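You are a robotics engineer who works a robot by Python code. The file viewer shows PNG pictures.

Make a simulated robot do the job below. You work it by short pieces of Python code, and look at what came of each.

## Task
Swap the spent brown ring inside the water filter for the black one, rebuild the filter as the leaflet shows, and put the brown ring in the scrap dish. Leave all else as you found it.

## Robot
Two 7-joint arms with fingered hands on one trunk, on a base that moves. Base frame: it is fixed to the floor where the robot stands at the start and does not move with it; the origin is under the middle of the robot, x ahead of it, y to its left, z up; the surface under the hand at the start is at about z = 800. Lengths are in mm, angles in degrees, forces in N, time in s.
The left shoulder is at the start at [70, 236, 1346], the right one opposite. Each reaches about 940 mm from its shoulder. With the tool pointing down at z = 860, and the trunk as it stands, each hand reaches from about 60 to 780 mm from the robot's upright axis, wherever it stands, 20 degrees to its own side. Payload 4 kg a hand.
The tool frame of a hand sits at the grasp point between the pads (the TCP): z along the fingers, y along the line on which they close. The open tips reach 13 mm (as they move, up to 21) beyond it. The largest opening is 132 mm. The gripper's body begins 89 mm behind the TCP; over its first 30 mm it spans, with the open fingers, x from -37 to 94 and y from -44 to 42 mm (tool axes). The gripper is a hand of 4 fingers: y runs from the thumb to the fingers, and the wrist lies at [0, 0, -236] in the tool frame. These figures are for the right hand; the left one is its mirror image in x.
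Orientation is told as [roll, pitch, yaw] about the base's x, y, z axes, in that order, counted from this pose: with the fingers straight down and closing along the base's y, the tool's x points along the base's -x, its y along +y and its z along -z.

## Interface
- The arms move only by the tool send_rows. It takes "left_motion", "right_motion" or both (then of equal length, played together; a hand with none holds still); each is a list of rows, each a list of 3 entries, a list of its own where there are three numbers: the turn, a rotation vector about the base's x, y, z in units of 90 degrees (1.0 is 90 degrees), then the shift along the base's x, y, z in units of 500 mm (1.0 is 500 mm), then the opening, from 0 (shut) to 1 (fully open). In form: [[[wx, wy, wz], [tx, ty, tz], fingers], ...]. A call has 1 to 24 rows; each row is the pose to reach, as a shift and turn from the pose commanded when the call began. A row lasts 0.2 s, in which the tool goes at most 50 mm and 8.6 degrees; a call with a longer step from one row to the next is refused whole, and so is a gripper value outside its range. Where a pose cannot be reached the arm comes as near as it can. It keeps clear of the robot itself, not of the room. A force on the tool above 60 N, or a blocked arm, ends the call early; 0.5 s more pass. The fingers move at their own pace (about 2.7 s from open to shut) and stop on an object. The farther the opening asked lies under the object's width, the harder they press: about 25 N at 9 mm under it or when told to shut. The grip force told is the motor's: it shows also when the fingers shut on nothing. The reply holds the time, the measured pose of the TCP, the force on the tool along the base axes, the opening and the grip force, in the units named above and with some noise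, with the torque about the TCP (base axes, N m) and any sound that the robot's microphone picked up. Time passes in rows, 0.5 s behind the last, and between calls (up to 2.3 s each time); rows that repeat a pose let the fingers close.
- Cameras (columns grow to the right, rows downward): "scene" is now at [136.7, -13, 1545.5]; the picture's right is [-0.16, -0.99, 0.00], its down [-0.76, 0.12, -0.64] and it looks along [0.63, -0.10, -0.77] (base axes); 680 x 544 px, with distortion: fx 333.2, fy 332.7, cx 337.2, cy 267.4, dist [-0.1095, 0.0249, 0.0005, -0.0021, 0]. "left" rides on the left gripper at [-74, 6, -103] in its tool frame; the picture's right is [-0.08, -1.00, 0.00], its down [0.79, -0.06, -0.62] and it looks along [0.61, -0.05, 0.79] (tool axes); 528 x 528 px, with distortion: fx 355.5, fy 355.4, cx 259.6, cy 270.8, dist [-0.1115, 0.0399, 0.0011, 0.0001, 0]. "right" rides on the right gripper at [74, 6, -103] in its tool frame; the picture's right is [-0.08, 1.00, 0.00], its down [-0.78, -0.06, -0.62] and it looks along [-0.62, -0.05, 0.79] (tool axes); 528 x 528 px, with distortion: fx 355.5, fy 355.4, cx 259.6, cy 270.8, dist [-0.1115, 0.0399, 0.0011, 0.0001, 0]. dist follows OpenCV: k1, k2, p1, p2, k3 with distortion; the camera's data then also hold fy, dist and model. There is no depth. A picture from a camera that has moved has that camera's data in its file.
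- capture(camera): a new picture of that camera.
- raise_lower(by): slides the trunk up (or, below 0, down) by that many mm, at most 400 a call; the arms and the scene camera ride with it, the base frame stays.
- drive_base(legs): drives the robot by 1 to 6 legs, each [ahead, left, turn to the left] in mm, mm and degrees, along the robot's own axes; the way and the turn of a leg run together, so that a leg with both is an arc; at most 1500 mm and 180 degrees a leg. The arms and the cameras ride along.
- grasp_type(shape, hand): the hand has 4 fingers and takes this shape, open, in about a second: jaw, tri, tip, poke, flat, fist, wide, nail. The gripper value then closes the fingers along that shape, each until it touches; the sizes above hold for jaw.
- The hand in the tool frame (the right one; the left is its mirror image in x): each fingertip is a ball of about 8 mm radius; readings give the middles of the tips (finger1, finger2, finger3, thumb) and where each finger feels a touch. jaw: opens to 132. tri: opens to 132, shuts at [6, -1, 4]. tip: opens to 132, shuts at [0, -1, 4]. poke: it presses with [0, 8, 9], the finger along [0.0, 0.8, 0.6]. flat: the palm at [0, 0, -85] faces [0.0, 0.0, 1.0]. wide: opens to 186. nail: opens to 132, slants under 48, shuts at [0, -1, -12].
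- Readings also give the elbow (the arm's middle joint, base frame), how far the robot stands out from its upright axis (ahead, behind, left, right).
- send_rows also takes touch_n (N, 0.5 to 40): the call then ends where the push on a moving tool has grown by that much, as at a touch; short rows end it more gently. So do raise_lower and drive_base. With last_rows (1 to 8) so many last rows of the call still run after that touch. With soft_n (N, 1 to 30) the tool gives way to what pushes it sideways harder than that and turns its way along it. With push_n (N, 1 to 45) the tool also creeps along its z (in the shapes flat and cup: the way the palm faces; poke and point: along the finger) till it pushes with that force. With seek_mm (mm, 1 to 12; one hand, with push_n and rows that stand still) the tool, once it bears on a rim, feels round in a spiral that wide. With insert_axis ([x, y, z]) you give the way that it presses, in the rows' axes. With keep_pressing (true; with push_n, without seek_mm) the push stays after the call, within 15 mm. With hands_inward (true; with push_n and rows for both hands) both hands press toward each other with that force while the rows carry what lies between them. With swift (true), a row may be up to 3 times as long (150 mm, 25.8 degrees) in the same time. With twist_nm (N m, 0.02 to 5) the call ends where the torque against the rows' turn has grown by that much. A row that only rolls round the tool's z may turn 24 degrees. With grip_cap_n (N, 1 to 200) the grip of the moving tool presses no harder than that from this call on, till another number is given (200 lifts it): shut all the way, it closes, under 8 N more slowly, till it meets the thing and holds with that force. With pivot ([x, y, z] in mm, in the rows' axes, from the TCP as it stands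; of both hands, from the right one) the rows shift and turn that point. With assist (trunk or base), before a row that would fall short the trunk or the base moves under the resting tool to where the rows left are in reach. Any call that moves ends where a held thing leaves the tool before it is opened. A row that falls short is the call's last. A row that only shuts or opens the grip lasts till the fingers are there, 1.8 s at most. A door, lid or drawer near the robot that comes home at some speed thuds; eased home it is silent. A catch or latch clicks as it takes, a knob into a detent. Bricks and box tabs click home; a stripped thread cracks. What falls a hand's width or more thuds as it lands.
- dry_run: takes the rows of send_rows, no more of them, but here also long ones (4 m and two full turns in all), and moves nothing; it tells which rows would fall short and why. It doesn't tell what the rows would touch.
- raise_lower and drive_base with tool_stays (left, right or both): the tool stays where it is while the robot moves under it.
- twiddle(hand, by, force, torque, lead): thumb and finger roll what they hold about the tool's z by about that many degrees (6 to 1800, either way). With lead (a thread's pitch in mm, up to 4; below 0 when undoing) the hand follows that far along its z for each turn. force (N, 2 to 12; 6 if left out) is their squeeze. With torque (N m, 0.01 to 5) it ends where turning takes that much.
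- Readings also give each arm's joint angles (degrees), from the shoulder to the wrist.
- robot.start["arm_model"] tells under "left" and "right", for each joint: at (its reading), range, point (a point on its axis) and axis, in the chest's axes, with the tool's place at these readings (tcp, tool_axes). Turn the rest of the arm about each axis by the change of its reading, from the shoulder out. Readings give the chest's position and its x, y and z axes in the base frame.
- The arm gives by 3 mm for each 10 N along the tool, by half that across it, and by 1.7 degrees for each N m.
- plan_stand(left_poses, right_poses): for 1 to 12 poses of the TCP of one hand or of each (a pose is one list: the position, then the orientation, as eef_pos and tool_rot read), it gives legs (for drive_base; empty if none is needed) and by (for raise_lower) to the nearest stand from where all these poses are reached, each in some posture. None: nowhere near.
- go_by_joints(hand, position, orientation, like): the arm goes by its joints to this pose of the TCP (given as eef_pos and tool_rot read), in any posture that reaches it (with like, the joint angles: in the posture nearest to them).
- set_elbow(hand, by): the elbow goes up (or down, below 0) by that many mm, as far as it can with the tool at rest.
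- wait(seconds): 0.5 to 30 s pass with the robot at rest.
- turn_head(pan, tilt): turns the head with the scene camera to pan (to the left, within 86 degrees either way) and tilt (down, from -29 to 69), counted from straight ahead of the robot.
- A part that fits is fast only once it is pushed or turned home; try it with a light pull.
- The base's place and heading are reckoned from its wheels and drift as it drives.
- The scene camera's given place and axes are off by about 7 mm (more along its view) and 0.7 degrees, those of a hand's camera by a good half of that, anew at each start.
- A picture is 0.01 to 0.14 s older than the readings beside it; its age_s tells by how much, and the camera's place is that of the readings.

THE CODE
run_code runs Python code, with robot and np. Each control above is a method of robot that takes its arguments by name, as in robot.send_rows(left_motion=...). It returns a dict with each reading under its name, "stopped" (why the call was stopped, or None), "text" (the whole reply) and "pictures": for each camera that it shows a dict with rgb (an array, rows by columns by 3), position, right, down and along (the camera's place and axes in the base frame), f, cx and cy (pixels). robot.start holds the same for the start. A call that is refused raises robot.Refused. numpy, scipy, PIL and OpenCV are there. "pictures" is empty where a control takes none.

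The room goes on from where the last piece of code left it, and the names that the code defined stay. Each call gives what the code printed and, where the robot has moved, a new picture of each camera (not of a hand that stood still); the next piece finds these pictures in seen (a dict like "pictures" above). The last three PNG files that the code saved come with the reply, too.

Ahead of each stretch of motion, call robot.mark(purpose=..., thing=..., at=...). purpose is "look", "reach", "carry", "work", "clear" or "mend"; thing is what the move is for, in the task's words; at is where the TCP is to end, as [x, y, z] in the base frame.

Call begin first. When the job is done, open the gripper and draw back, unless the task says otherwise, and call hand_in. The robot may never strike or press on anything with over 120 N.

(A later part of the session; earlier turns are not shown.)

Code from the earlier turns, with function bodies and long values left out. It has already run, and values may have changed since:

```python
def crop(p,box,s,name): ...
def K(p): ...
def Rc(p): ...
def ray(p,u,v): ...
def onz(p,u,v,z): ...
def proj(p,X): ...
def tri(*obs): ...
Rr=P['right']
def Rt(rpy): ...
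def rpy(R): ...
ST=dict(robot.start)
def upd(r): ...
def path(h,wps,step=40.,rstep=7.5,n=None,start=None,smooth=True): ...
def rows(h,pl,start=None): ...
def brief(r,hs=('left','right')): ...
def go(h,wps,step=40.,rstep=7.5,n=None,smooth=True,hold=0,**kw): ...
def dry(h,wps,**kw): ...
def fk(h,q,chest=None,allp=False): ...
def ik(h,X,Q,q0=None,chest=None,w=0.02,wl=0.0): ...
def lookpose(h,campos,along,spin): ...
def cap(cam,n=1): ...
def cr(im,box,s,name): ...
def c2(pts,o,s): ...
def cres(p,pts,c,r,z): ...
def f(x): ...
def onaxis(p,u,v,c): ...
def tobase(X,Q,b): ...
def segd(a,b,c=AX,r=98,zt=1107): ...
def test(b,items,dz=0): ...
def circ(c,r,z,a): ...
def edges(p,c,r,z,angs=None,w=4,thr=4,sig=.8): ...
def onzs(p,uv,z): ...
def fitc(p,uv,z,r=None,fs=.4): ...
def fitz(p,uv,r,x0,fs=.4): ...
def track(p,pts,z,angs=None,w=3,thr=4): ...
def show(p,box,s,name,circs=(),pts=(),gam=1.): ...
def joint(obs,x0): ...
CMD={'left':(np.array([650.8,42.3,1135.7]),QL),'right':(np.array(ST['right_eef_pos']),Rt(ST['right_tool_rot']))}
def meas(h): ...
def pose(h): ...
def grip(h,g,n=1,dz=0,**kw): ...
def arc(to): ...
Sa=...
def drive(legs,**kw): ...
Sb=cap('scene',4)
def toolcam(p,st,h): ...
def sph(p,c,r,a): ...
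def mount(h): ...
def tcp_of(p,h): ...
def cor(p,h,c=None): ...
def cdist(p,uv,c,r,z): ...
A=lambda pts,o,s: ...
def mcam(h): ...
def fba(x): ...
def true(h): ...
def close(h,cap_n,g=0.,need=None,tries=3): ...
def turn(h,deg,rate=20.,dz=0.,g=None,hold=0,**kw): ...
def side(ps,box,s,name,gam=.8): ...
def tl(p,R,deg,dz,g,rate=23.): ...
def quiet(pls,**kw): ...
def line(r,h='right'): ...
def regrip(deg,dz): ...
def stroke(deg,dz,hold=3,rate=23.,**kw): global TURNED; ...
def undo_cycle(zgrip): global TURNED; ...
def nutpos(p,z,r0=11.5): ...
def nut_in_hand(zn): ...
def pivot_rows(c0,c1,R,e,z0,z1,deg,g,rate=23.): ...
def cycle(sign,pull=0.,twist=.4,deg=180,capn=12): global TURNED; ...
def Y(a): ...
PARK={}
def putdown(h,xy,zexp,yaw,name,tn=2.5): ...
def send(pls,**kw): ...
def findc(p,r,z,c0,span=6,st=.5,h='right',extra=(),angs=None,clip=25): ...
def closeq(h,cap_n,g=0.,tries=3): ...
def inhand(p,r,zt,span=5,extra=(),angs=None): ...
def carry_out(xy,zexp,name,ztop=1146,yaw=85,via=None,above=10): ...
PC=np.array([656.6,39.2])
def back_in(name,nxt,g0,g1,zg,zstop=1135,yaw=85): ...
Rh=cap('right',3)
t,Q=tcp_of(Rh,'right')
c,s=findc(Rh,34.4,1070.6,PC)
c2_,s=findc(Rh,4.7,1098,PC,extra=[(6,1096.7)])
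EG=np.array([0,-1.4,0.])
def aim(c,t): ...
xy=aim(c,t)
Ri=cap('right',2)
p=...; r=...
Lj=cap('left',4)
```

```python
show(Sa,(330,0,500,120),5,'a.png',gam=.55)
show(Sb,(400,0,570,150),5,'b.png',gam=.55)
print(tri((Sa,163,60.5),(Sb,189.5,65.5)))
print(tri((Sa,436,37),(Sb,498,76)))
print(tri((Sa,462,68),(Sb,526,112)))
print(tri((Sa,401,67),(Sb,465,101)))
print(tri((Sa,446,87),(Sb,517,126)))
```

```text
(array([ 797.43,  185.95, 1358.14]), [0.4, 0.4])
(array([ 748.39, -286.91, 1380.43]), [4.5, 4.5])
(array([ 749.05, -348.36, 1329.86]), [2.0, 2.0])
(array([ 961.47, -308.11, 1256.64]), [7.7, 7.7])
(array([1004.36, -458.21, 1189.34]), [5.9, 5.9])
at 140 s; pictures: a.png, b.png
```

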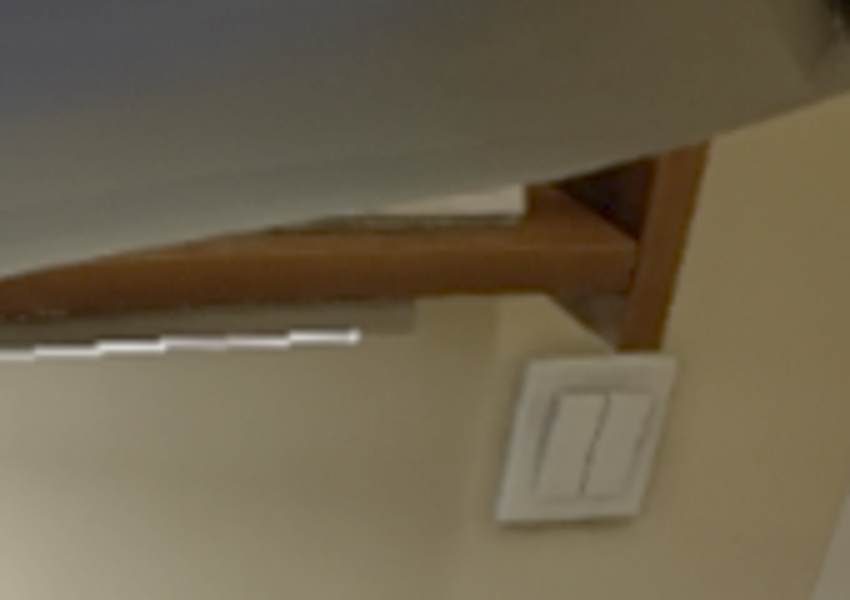

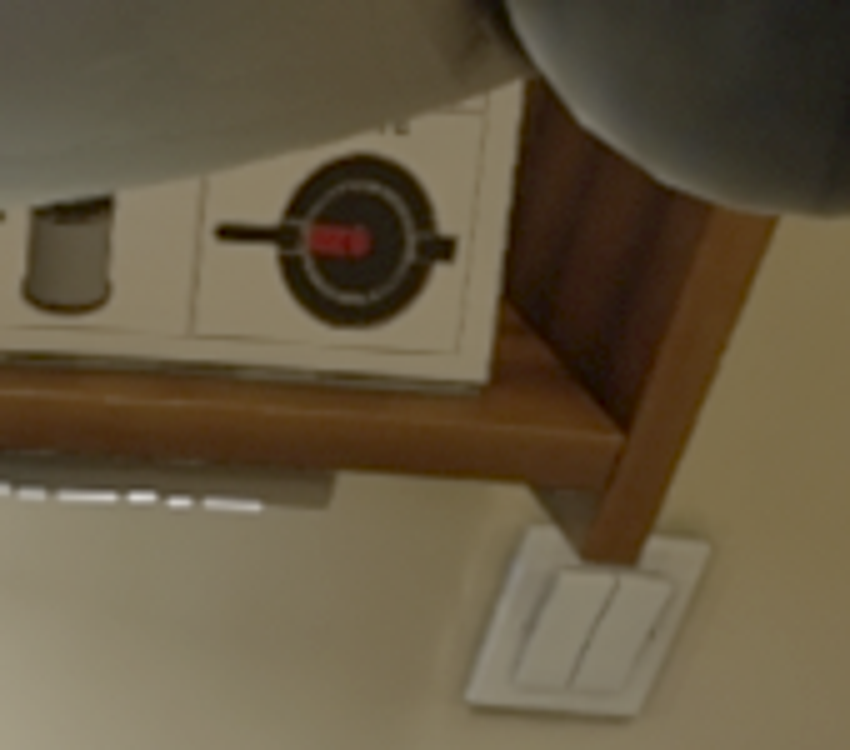

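```python
robot.mark(purpose='carry',thing='sleeve',at=[650,-240,859])
r=carry_out([650,-240],859,'sleeve',ztop=1183,via=np.array([645,-165]),above=10)
```

```text
t 143.4 stop None pos [649.9, -239.2, 867.9] yaw 84.8 F [0.5, 0.5, -1.1] T [0.01, -0.01, -0.01] w 58.5 g 11.9 []
t 145.3 stop stopped in row 7 (right hand): the force on the tool changed by as much as was asked; the commanded pose now lies on the row's line, as far along as the tool got pos [648.9, -239.6, 857.2] yaw 84.8 F [0.2, 0.9, 0.3] T [0.0, 0.02, 0.02] w 58.5 g 11.5 []
[ 650.   -240.    857.23]
at 145 s; pictures: scene, right
```

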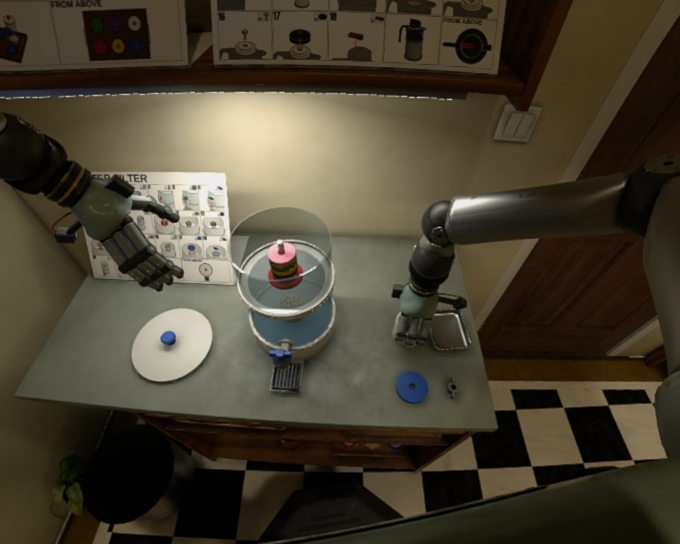

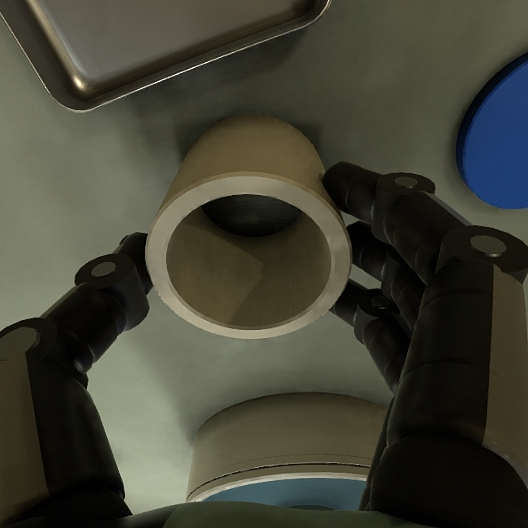

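```python
p=cor(Lj,'left')
cp=np.array([656.4,38.3]);dv=p['position'][:2]-cp;dv/=np.linalg.norm(dv)
for n,v,rr in (('redbot',112,36),('redtop',138,36),('greybot',175,27),('g/b',222,27),('b/y',281,27),('y/g',338,27),('g/p',402,27),('ptop',458,26.3)):
    u_,v_=c2([(405,v)],(170,150),4.5)[0];print(n,onaxis(p,u_,v_,cp+dv*rr)[2].round(1),end='; ')
PC=np.array([655.3,40.])
r=back_in('sleeve','pink ring in the water filter',.63,.54,1070,zstop=1120)
def measure_ring(z,name='a.png'):
    R_=cap('right',3);p=cor(R_,'right');t,Q=tcp_of(R_,'right')
    c,s=findc(R_,26.2,z,PC,span=5);cq,s2=findc(R_,4.7,1098,c,span=3,extra=[(6,1096.7)])
    print('ring',c,s,'post',cq,s2,'tcp',t,'ring-tcp',c-t[:2])
    show(p,(170,80,340,260),6,name,circs=[(*c,26.2,z),(*c,7.5,z),(*cq,4.7,1098)]);return c,t,R_
c,t,Rk=measure_ring(1070)
```

```text
redbot 994.1; redtop 1000.5; greybot 1003.0; g/b 1014.3; b/y 1028.1; y/g 1040.9; g/p 1054.8; ptop 1066.2; t 147.0 stop None pos [649.0, -240.6, 857.5] yaw 84.8 F [0.25, 0.33, 0.12] T [0.02, -0.04, 0.0] w 83.5 g 0.0 []
t 150.2 stop None pos [653.4, 41.3, 1117.5] yaw 84.8 F [0.0, 0.3, -0.5] T [-0.02, -0.02, 0.02] w 72.2 g 0.0 []
ring [656.55  36.62] 24.3 post [656.55  37.88] 17.1 tcp [ 653.34   40.68 1116.69] ring-tcp [ 3.21 -4.06]
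at 150 s; pictures: scene, right, a.png
```

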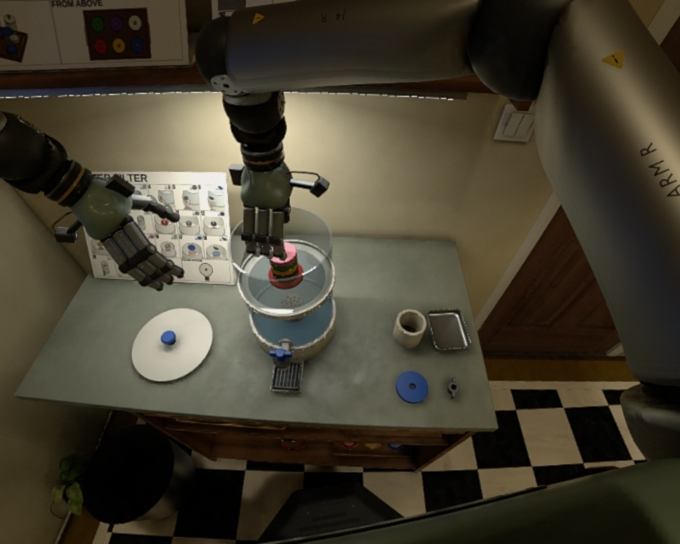

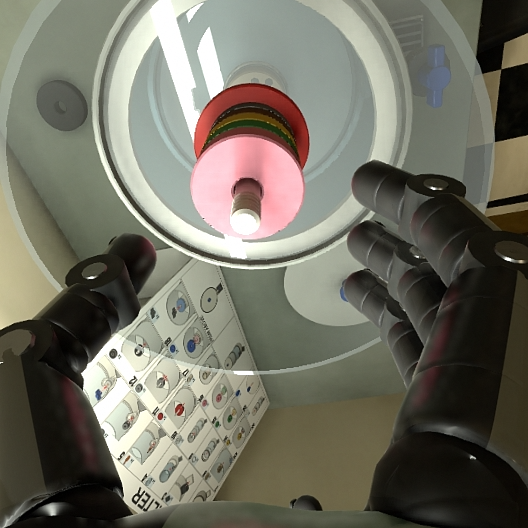

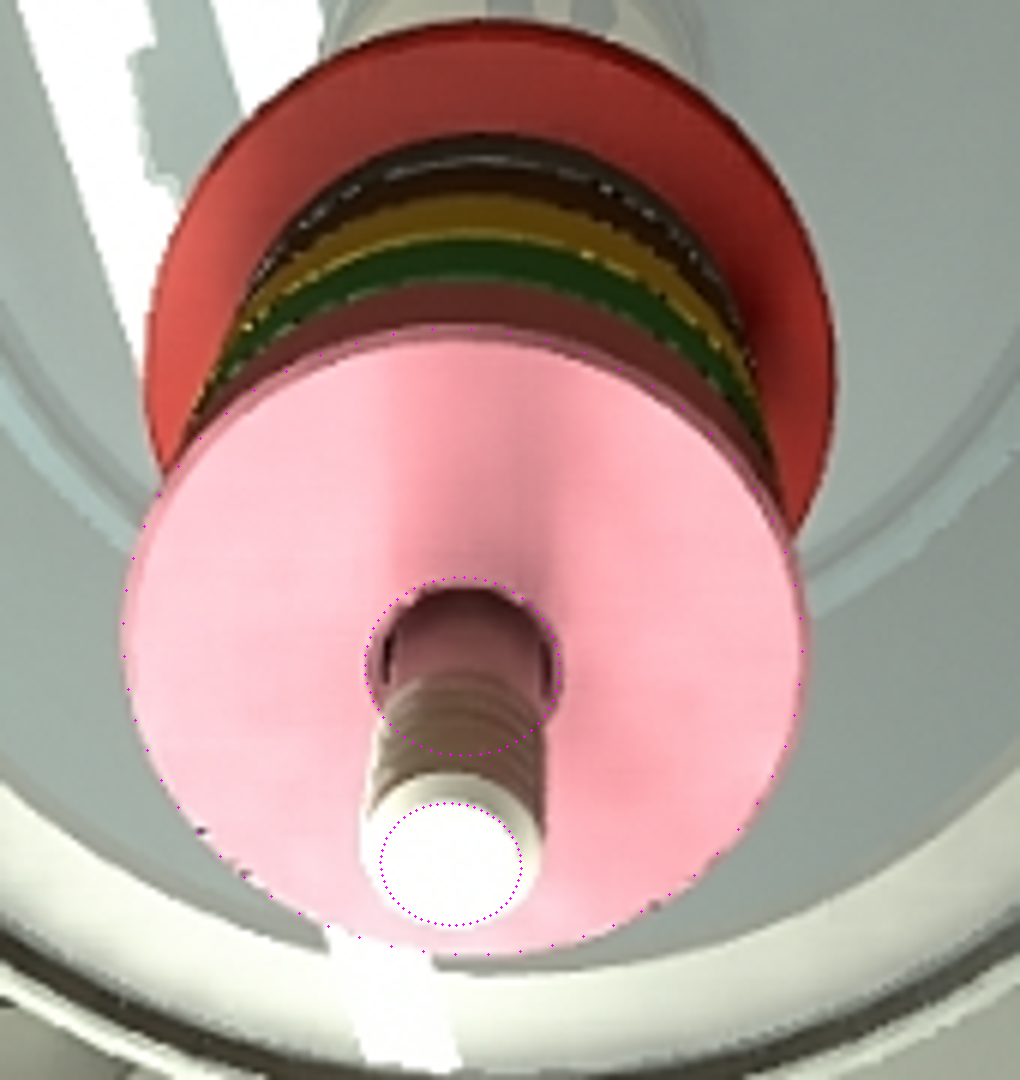

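```python
def take_ring(c,t,z,name,dest,lift=True):
    xy=aim(c,t)
    r=quiet({'right':path('right',[([*xy,CMD['right'][0][2]-15],None),([*xy,z],None,.52)],step=18)});line(r)
    if r['stopped']: return r
    r=closeq('right',10)
    R_=cap('right',2);print('in hand',inhand(R_,26.2,.5))
    return r
ZT={'pink':1069,'green':1056,'yellow':1043,'brown':1030,'grey':1017}
r=take_ring(np.array([656.55,37.4]),t,1069,'pink',None)
Ll=cap('left',3);show(Ll,(170,150,350,350),5.5,'a.png',gam=.8)
```

```text
t 152.4 stop None pos [654.3, 36.7, 1069.3] yaw 84.8 F [0.6, 0.0, 0.2] T [-0.03, -0.02, -0.02] w 68.9 g 0.1 []
t 155.0 stop None pos [655.1, 36.9, 1070.7] yaw 84.8 F [-0.27, -0.06, -0.01] T [0.01, 0.0, -0.03] w 42.0 g 9.6 []
[[22.2, 19.6, 6.0], [0.4, 32.0, 4.6], [-23.3, 24.6, 5.0], [-0.5, -33.4, 3.0]] [[19.7, 15.6, 5.1], [-1.6, 27.0, 5.2], [-19.7, 18.5, 5.0], [0.6, -25.6, 2.7]]
in hand (array([-2.37, -1.3 ]), np.float64(21.9))
at 155 s; pictures: scene, right, a.png
```

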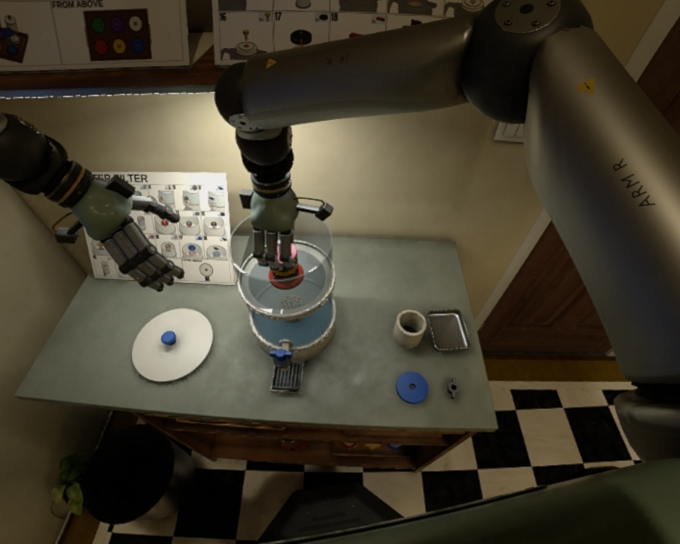

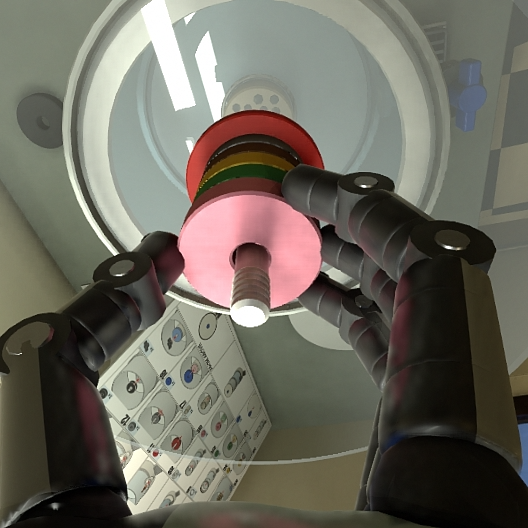

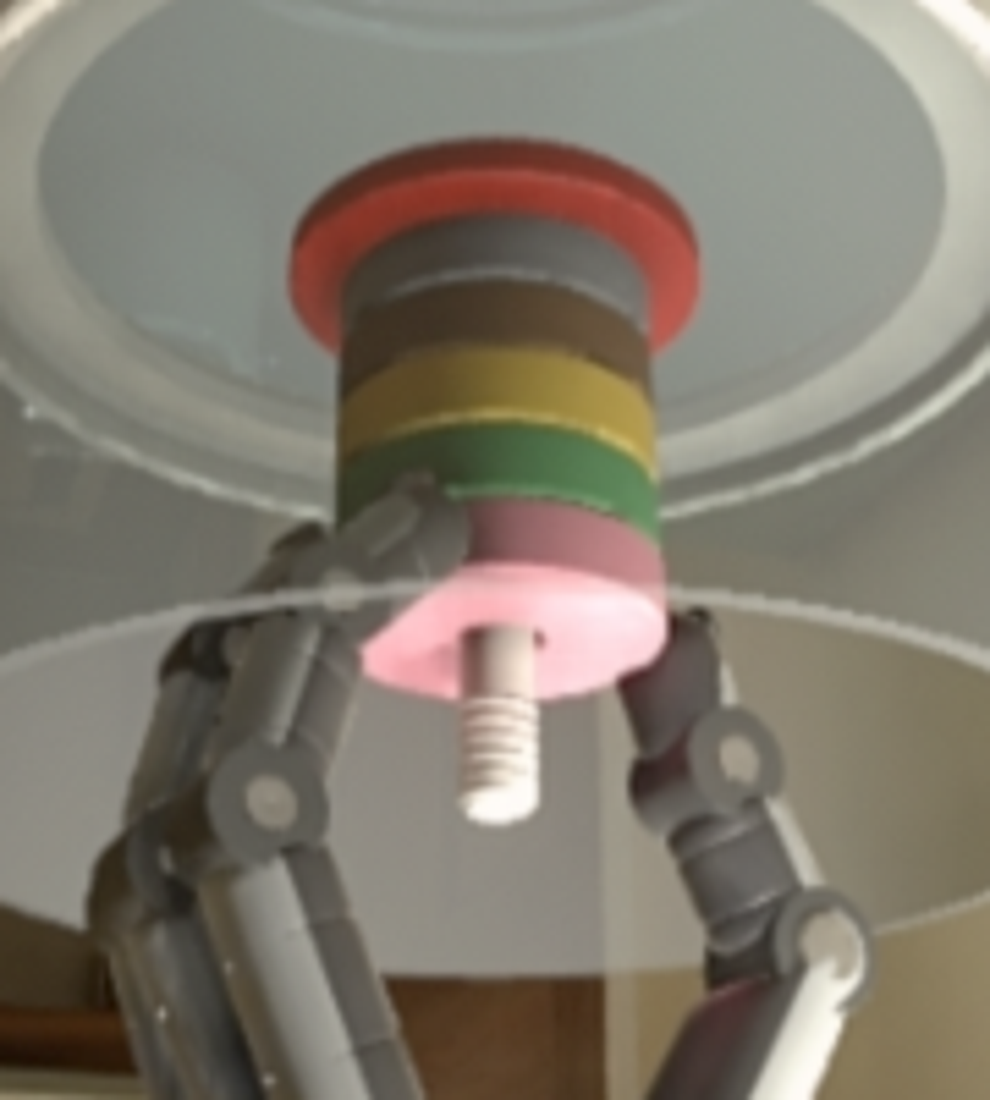

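```python
def lift_off(name,dest,zd):
    robot.mark(purpose='carry',thing=name,at=[*dest,zd])
    p,R=CMD['right']
    r=quiet({'right':path('right',[([p[0],p[1],1116],None)],step=5,smooth=False)},touch_n=6);line(r);return r
r=lift_off('pink ring',[520,-170],814)
if not r['stopped'] and ST['right_gripper_width']>35:
    r=carry_out([520,-170],814,'pink',ztop=1138,via=np.array([575,-130]))
    if r['stopped'] and abs(CMD['right'][0][2]-814)<4:
        PC=np.array([656.6,38.9])
        r=back_in('pink ring','green ring in the water filter',.52,.54,1056,zstop=1115)
        c,t,Rk=measure_ring(1057)
```

```text
t 157.5 stop None pos [655.7, 37.2, 1115.8] yaw 84.9 F [0.2, 0.0, 0.9] T [-0.01, -0.02, -0.01] w 41.9 g 9.7 []
t 161.3 stop None pos [520.9, -168.4, 822.9] yaw 84.9 F [0.2, 0.7, -0.5] T [-0.01, 0.03, 0.01] w 41.5 g 9.3 []
t 163.1 stop stopped in row 7 (right hand): the force on the tool changed by as much as was asked; the commanded pose now lies on the row's line, as far along as the tool got pos [518.8, -169.0, 814.4] yaw 84.7 F [0.2, -0.2, -0.6] T [0.0, 0.06, -0.03] w 41.5 g 10.4 []
[ 520.  -170.   814.4]
t 164.7 stop None pos [518.7, -169.3, 814.5] yaw 84.7 F [0.14, -0.22, 0.07] T [0.01, 0.02, 0.0] w 69.8 g 0.1 []
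t 168.7 stop None pos [654.1, 37.9, 1111.8] yaw 84.8 F [-0.4, -0.3, -0.2] T [-0.01, 0.02, 0.0] w 70.9 g 0.1 []
ring [657.98  37.77] 19.3 post [658.1   38.27] 16.4 tcp [ 655.33   37.55 1111.28] ring-tcp [2.64 0.23]
at 169 s; pictures: scene, right, a.png
```

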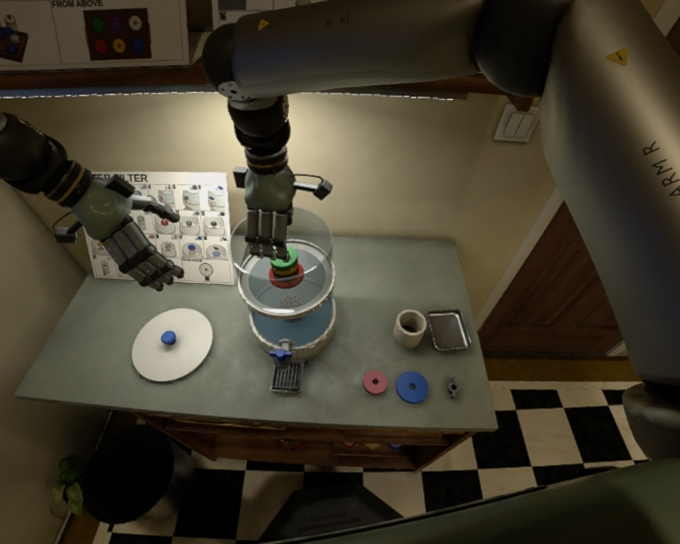

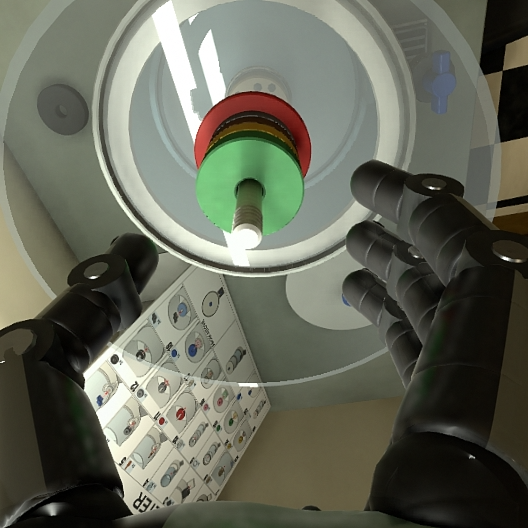

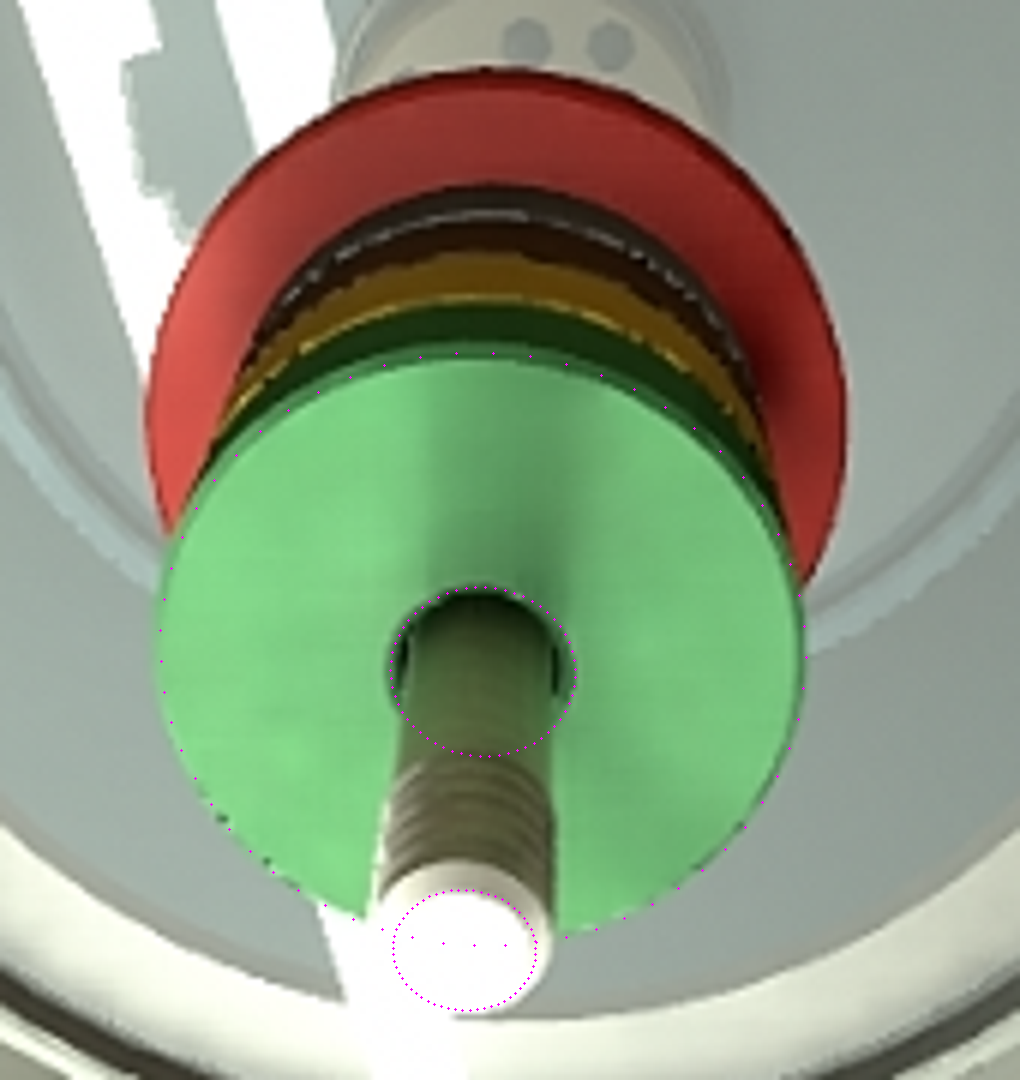

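```python
def take_ring2(xy,z):
    r=quiet({'right':path('right',[([*xy,z],None,.52)],step=18)});line(r)
    if r['stopped']: return False
    r=closeq('right',10)
    R_=cap('right',2);e,s=inhand(R_,26.2,.5);print('in hand',e,s)
    return ST['right_grip_force']>7 and 36<ST['right_gripper_width']<50 and np.linalg.norm(e)<5
ok=take_ring2([657.0,39.0],1056.5)
if ok:
    r=lift_off('green ring',[650,-145],814)
    if not r['stopped'] and ST['right_gripper_width']>35:
        p,R=CMD['right']
        wp=[([p[0],p[1],1138],None),([650,-135,1134],None),([650,-148,1060],None),([650,-148,824],None)]
        r=quiet({'right':path('right',wp,step=42)});line(r)
        if not r['stopped']:
            r=quiet({'right':path('right',[([650,-148,808],None)],step=2.5,smooth=False)},touch_n=2.5);line(r)
            PARK['green']=(CMD['right'][0].copy(),85,cap('right',2));print(PARK['green'][0])
```

```text
t 170.0 stop None pos [654.9, 40.0, 1055.4] yaw 84.8 F [0.7, -0.5, -0.3] T [-0.01, 0.02, 0.02] w 69.9 g 0.2 []
t 172.5 stop None pos [654.3, 38.9, 1053.8] yaw 84.8 F [-0.18, -0.2, 0.04] T [0.0, 0.0, 0.01] w 41.7 g 10.1 []
[[23.3, 22.2, 4.8], [0.4, 32.0, 4.8], [-23.3, 21.3, 6.0], [0.3, -34.1, 3.3]] [[19.3, 18.0, 4.6], [-1.1, 25.8, 5.0], [-18.2, 19.0, 5.7], [1.1, -27.5, 2.6]]
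in hand [-0.43 -1.97] 19.5
t 175.3 stop None pos [656.4, 39.5, 1116.2] yaw 84.8 F [-0.5, 0.6, -0.4] T [-0.03, -0.01, 0.0] w 41.7 g 9.8 []
t 178.7 stop None pos [649.5, -147.6, 825.9] yaw 84.8 F [0.0, 0.4, -0.5] T [0.0, -0.02, -0.02] w 41.7 g 9.9 []
t 180.4 stop stopped in row 6 (right hand): the force on the tool changed by as much as was asked; the commanded pose now lies on the row's line, as far along as the tool got pos [648.8, -149.3, 813.9] yaw 84.9 F [-0.3, 0.5, 0.1] T [0.03, 0.04, 0.02] w 41.6 g 9.8 []
[ 650.   -148.    813.94]
at 180 s; pictures: scene, right
```

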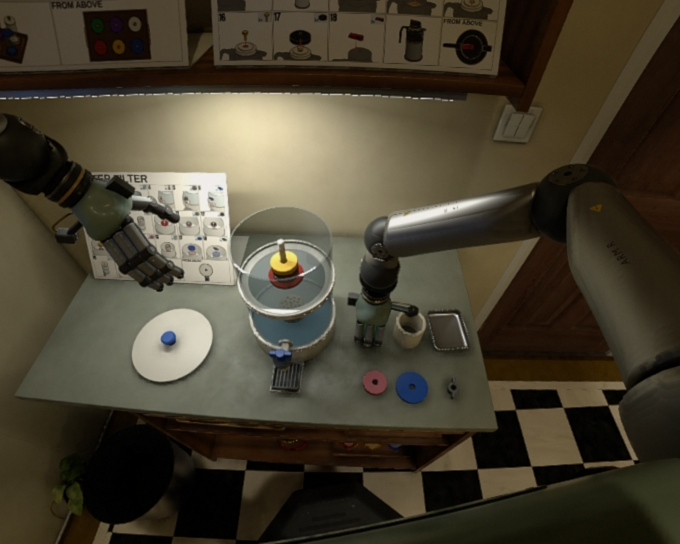

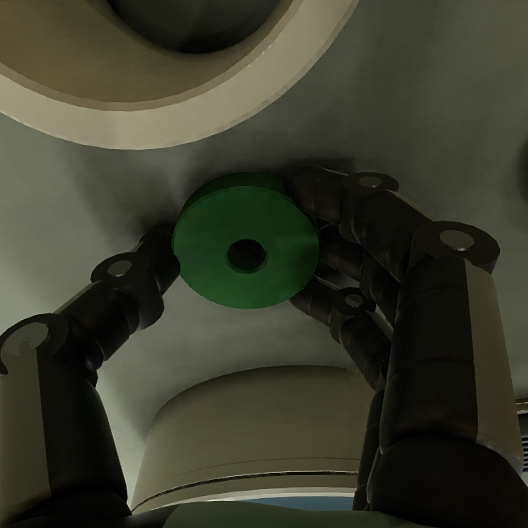

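```python
PC=np.array([657.0,39.0])
r=back_in('green ring','yellow ring in the water filter',.52,.54,1043,zstop=1115)
c,t,Rk=measure_ring(1044)
if not r['stopped'] and np.linalg.norm(c-t[:2]-[1.4,0])<4.5:
    ok=take_ring2(PC,1044)
    if ok:
        r=lift_off('yellow ring',[520,-98],814)
        if not r['stopped'] and ST['right_gripper_width']>35:
            p,R=CMD['right']
            wp=[([p[0],p[1],1138],None),([535,-90,1134],None),([520,-98,1060],None),([520,-98,824],None)]
            r=quiet({'right':path('right',wp,step=42)});line(r)
            if not r['stopped']:
                r=quiet({'right':path('right',[([520,-98,808],None)],step=2.5,smooth=False)},touch_n=2.5);line(r)
                PARK['yellow']=(CMD['right'][0].copy(),85,cap('right',2));print(PARK['yellow'][0])
```

```text
t 182.1 stop None pos [648.6, -149.1, 814.1] yaw 84.9 F [0.09, 0.02, 0.3] T [-0.02, 0.01, 0.01] w 69.5 g 0.0 []
t 185.2 stop None pos [653.9, 40.3, 1113.9] yaw 84.9 F [-0.7, 0.9, 0.9] T [0.01, -0.04, 0.0] w 70.3 g 0.0 []
ring [658.88  39.25] 24.5 post [658.62  39.62] 17.3 tcp [ 656.24   40.25 1113.5 ] ring-tcp [ 2.63 -1.  ]
t 186.8 stop None pos [656.5, 40.2, 1042.4] yaw 84.9 F [0.9, 0.5, -0.3] T [-0.01, -0.02, 0.01] w 69.6 g 0.0 []
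t 189.3 stop None pos [655.6, 39.7, 1041.9] yaw 84.9 F [-0.23, -0.04, -0.04] T [0.01, 0.02, 0.02] w 41.7 g 10.1 []
[[23.5, 22.5, 5.7], [0.7, 31.3, 4.1], [-22.6, 21.1, 5.0], [0.3, -33.7, 2.5]] [[19.0, 18.8, 5.5], [-0.2, 26.9, 5.2], [-18.0, 18.3, 5.0], [0.6, -27.6, 3.5]]
in hand [ 0.21 -1.9 ] 20.5
t 192.7 stop None pos [656.4, 38.5, 1117.8] yaw 84.9 F [0.2, -0.1, -0.4] T [-0.02, -0.01, 0.0] w 41.6 g 9.8 []
t 196.6 stop None pos [521.1, -95.9, 825.1] yaw 84.9 F [0.2, 0.3, -0.5] T [0.0, 0.01, 0.01] w 41.4 g 9.9 []
t 198.4 stop stopped in row 7 (right hand): the force on the tool changed by as much as was asked; the commanded pose now lies on the row's line, as far along as the tool got pos [519.9, -98.0, 814.4] yaw 84.9 F [-0.1, 0.5, 0.8] T [-0.01, -0.01, 0.04] w 41.4 g 10.1 []
[520.  -98.  814.4]
at 198 s; pictures: scene, right, a.png
```

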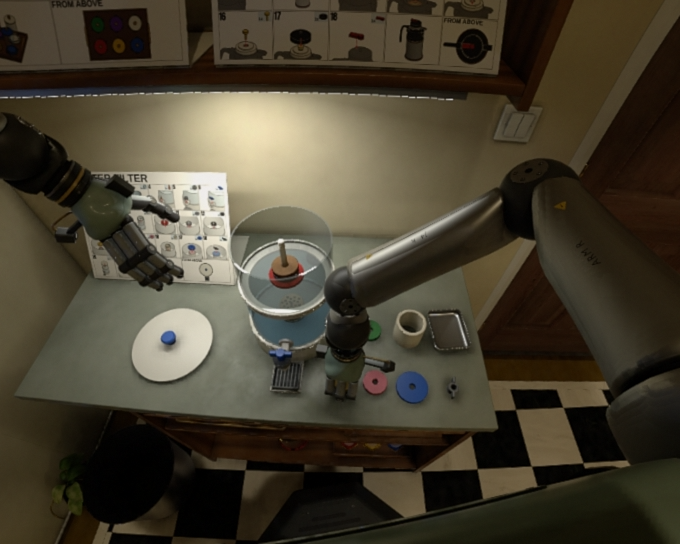

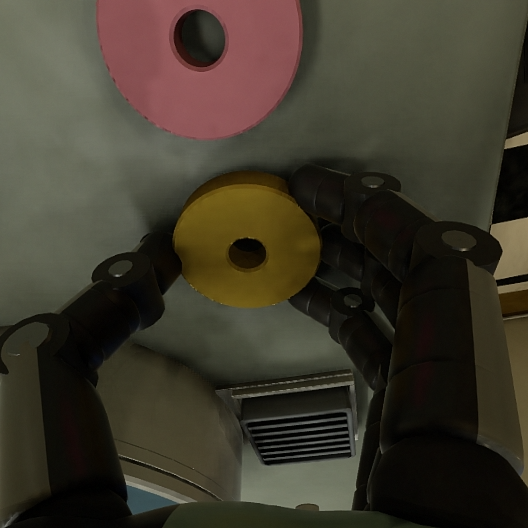

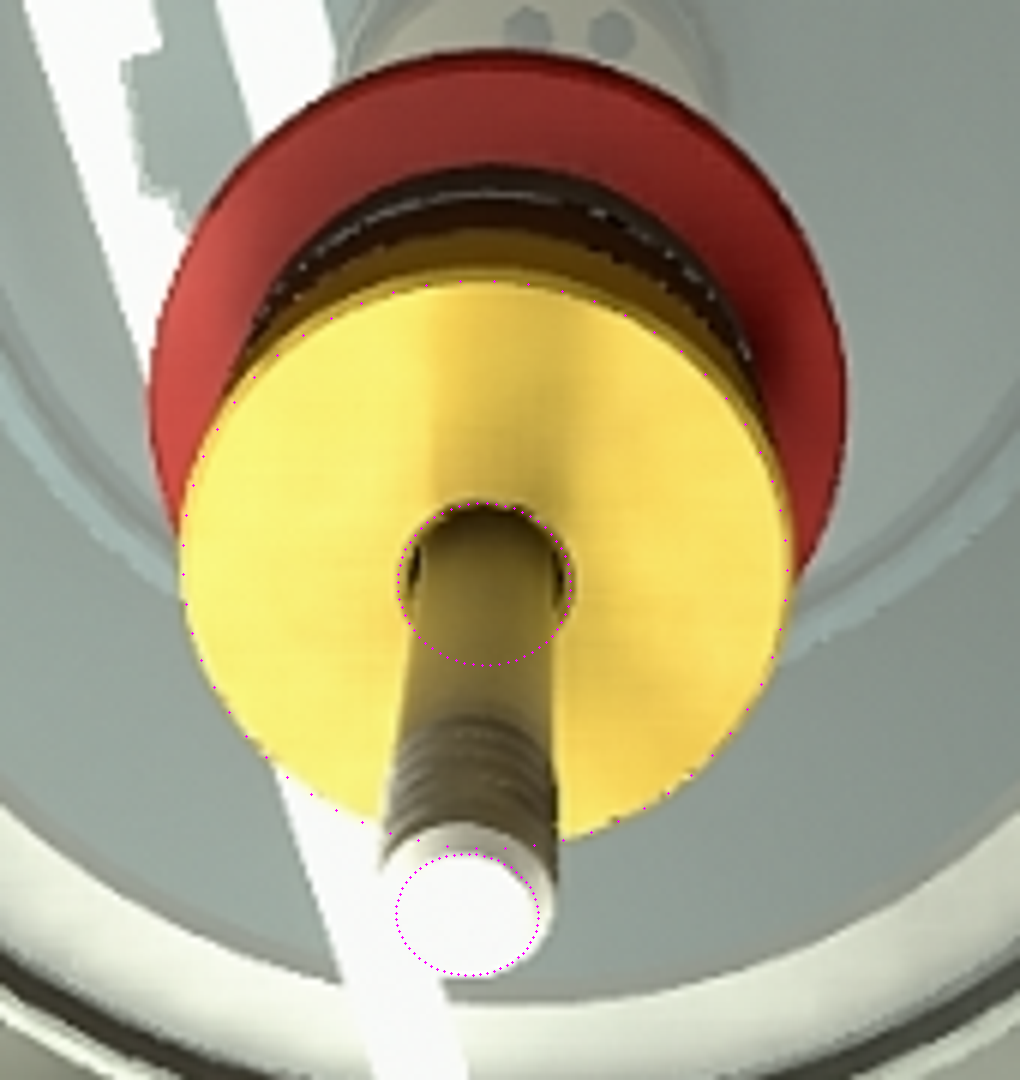

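```python
p,R=CMD['right']
robot.mark(purpose='clear',thing='yellow ring',at=[520,-98,860])
r=quiet({'right':[(p,R,.52)]});line(r)
robot.mark(purpose='reach',thing='brown ring in the water filter',at=[*PC,1031])
wp=[([520,-98,1060],None),([535,-90,1130],None,.54),([625,8,1142],None),([*PC,1115],None)]
r=quiet({'right':path('right',wp,step=45)});line(r)
c,t,Rk=measure_ring(1031)
Sk=cap('scene',5)
show(Sk,(385,290,485,370),10,'b.png',gam=.7)
show(Rr,(90,145,200,250),9,'c.png',gam=.7)
```

```text
t 200.5 stop None pos [519.6, -98.1, 814.3] yaw 84.9 F [0.11, -0.17, 0.1] T [-0.02, 0.01, -0.02] w 69.5 g 0.1 []
t 203.5 stop None pos [657.5, 39.9, 1115.3] yaw 84.9 F [0.5, -0.1, 0.3] T [-0.02, 0.0, -0.02] w 70.2 g 0.2 []
ring [657.38  37.88] 21.9 post [657.12  38.5 ] 18.7 tcp [ 657.49   39.55 1113.59] ring-tcp [-0.11 -1.67]
at 203 s; pictures: scene, right, a.png, b.png, c.png
```

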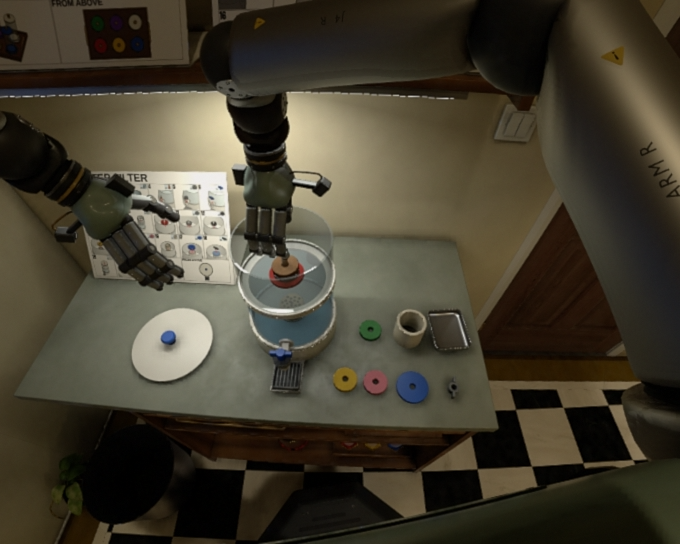

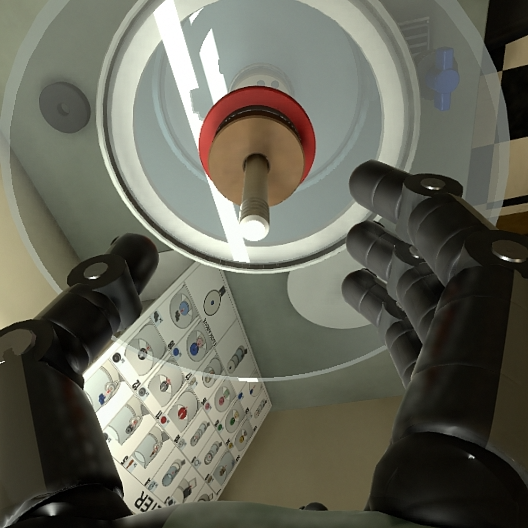

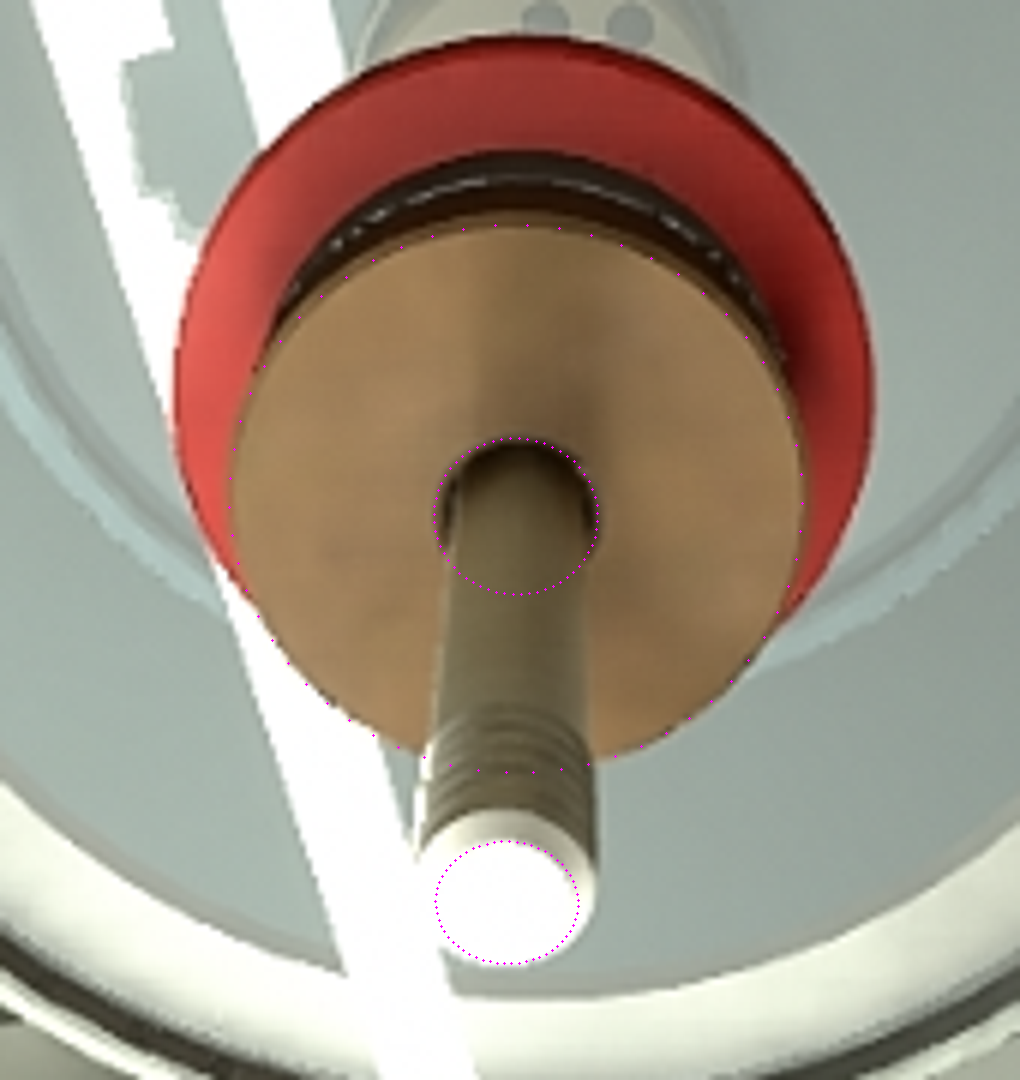

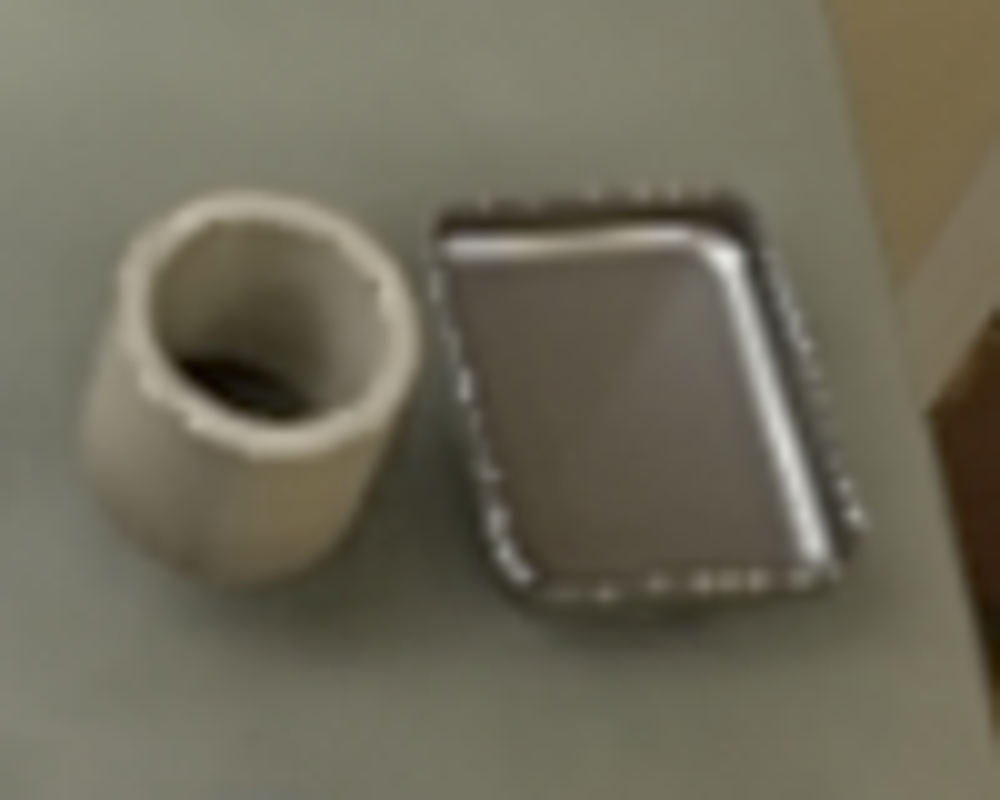

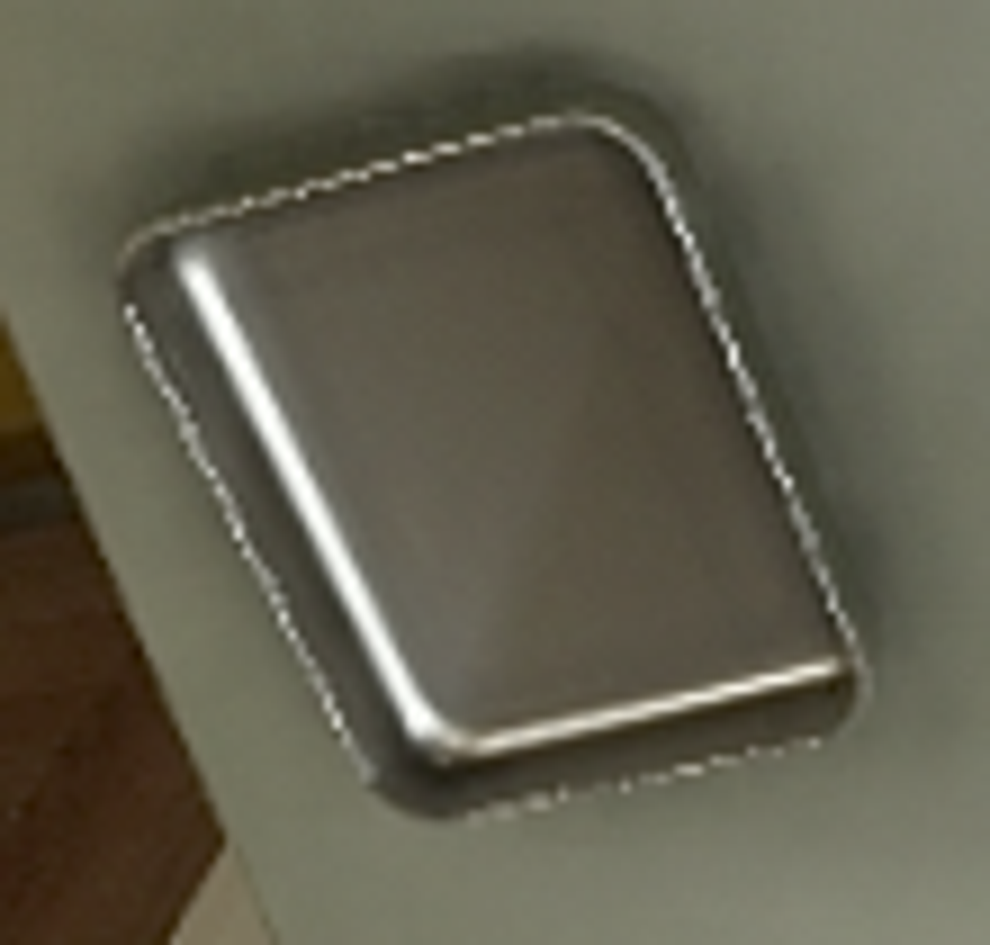

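```python
pr=cor(Rr,'right')
for z in (812,820):
    a=onzs(pr,A([(100,245),(620,100),(885,725),(395,835)],(90,145),9),z);b=onzs(Sk,A([(875,580),(520,605),(420,205),(745,185)],(385,290),10),z)
    print(z,a[:,:2].round(0).tolist(),a.mean(0),b[:,:2].round(0).tolist(),b.mean(0))
print('check scene',onz(Sk,370.3,329.3,813),PARK['green'][0],onz(Sk,411.8,386.3,808),PARK['blue'][0], onzs(Sk,A([(268,322)],(385,290),10),866))
ps=cor(PARK['sleeve'][2],'right');print(onzs(ps,[(0,18),(40,85),(78,110),(200,68),(305,30),(328,5)],818))
ok=take_ring2([656.7,38.7],1031)
Lm=cap('left',3);show(Lm,(140,150,380,380),4.5,'a.png',gam=.8)
if ok: r=lift_off('brown ring',[665,-340],817)
```

```text
812 [[627.0, -394.0], [612.0, -308.0], [721.0, -289.0], [736.0, -378.0]] [ 673.88 -342.41  812.  ] [[617.0, -401.0], [604.0, -313.0], [716.0, -296.0], [730.0, -384.0]] [ 666.87 -348.39  812.  ]
820 [[624.0, -390.0], [609.0, -305.0], [717.0, -287.0], [731.0, -375.0]] [ 670.15 -339.21  820.  ] [[613.0, -398.0], [600.0, -310.0], [711.0, -294.0], [724.0, -381.0]] [ 662.15 -345.73  820.  ]
check scene [ 646.99 -152.16  813.  ] [ 650.   -148.    813.94] [ 512.38 -250.26  808.  ] [ 520.   -250.    814.77] [[ 645.21 -244.05  866.  ]]
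[[ 725.05 -327.01  818.  ]
 [ 722.15 -304.63  818.  ]
 [ 711.53 -293.05  818.  ]
 [ 660.31 -298.37  818.  ]
 [ 621.46 -304.23  818.  ]
 [ 613.09 -310.46  818.  ]]
t 205.3 stop None pos [655.2, 38.5, 1030.1] yaw 84.9 F [-0.3, -0.4, 0.1] T [0.02, 0.01, -0.01] w 69.1 g 0.1 []
t 207.6 stop None pos [655.4, 38.7, 1030.5] yaw 84.9 F [0.03, 0.04, 0.26] T [0.03, 0.01, 0.02] w 41.4 g 10.0 []
[[23.3, 21.5, 5.6], [-0.6, 31.9, 5.6], [-22.8, 23.2, 4.3], [0.3, -33.5, 4.4]] [[19.3, 17.3, 5.4], [-0.5, 25.1, 4.9], [-19.1, 18.2, 4.4], [1.5, -26.1, 4.2]]
in hand [-0.82 -2.18] 20.1
t 211.5 stop None pos [656.7, 39.1, 1114.3] yaw 84.7 F [-0.3, 0.0, -0.1] T [0.01, -0.02, -0.01] w 41.4 g 10.2 []
at 212 s; pictures: scene, right, a.png
```

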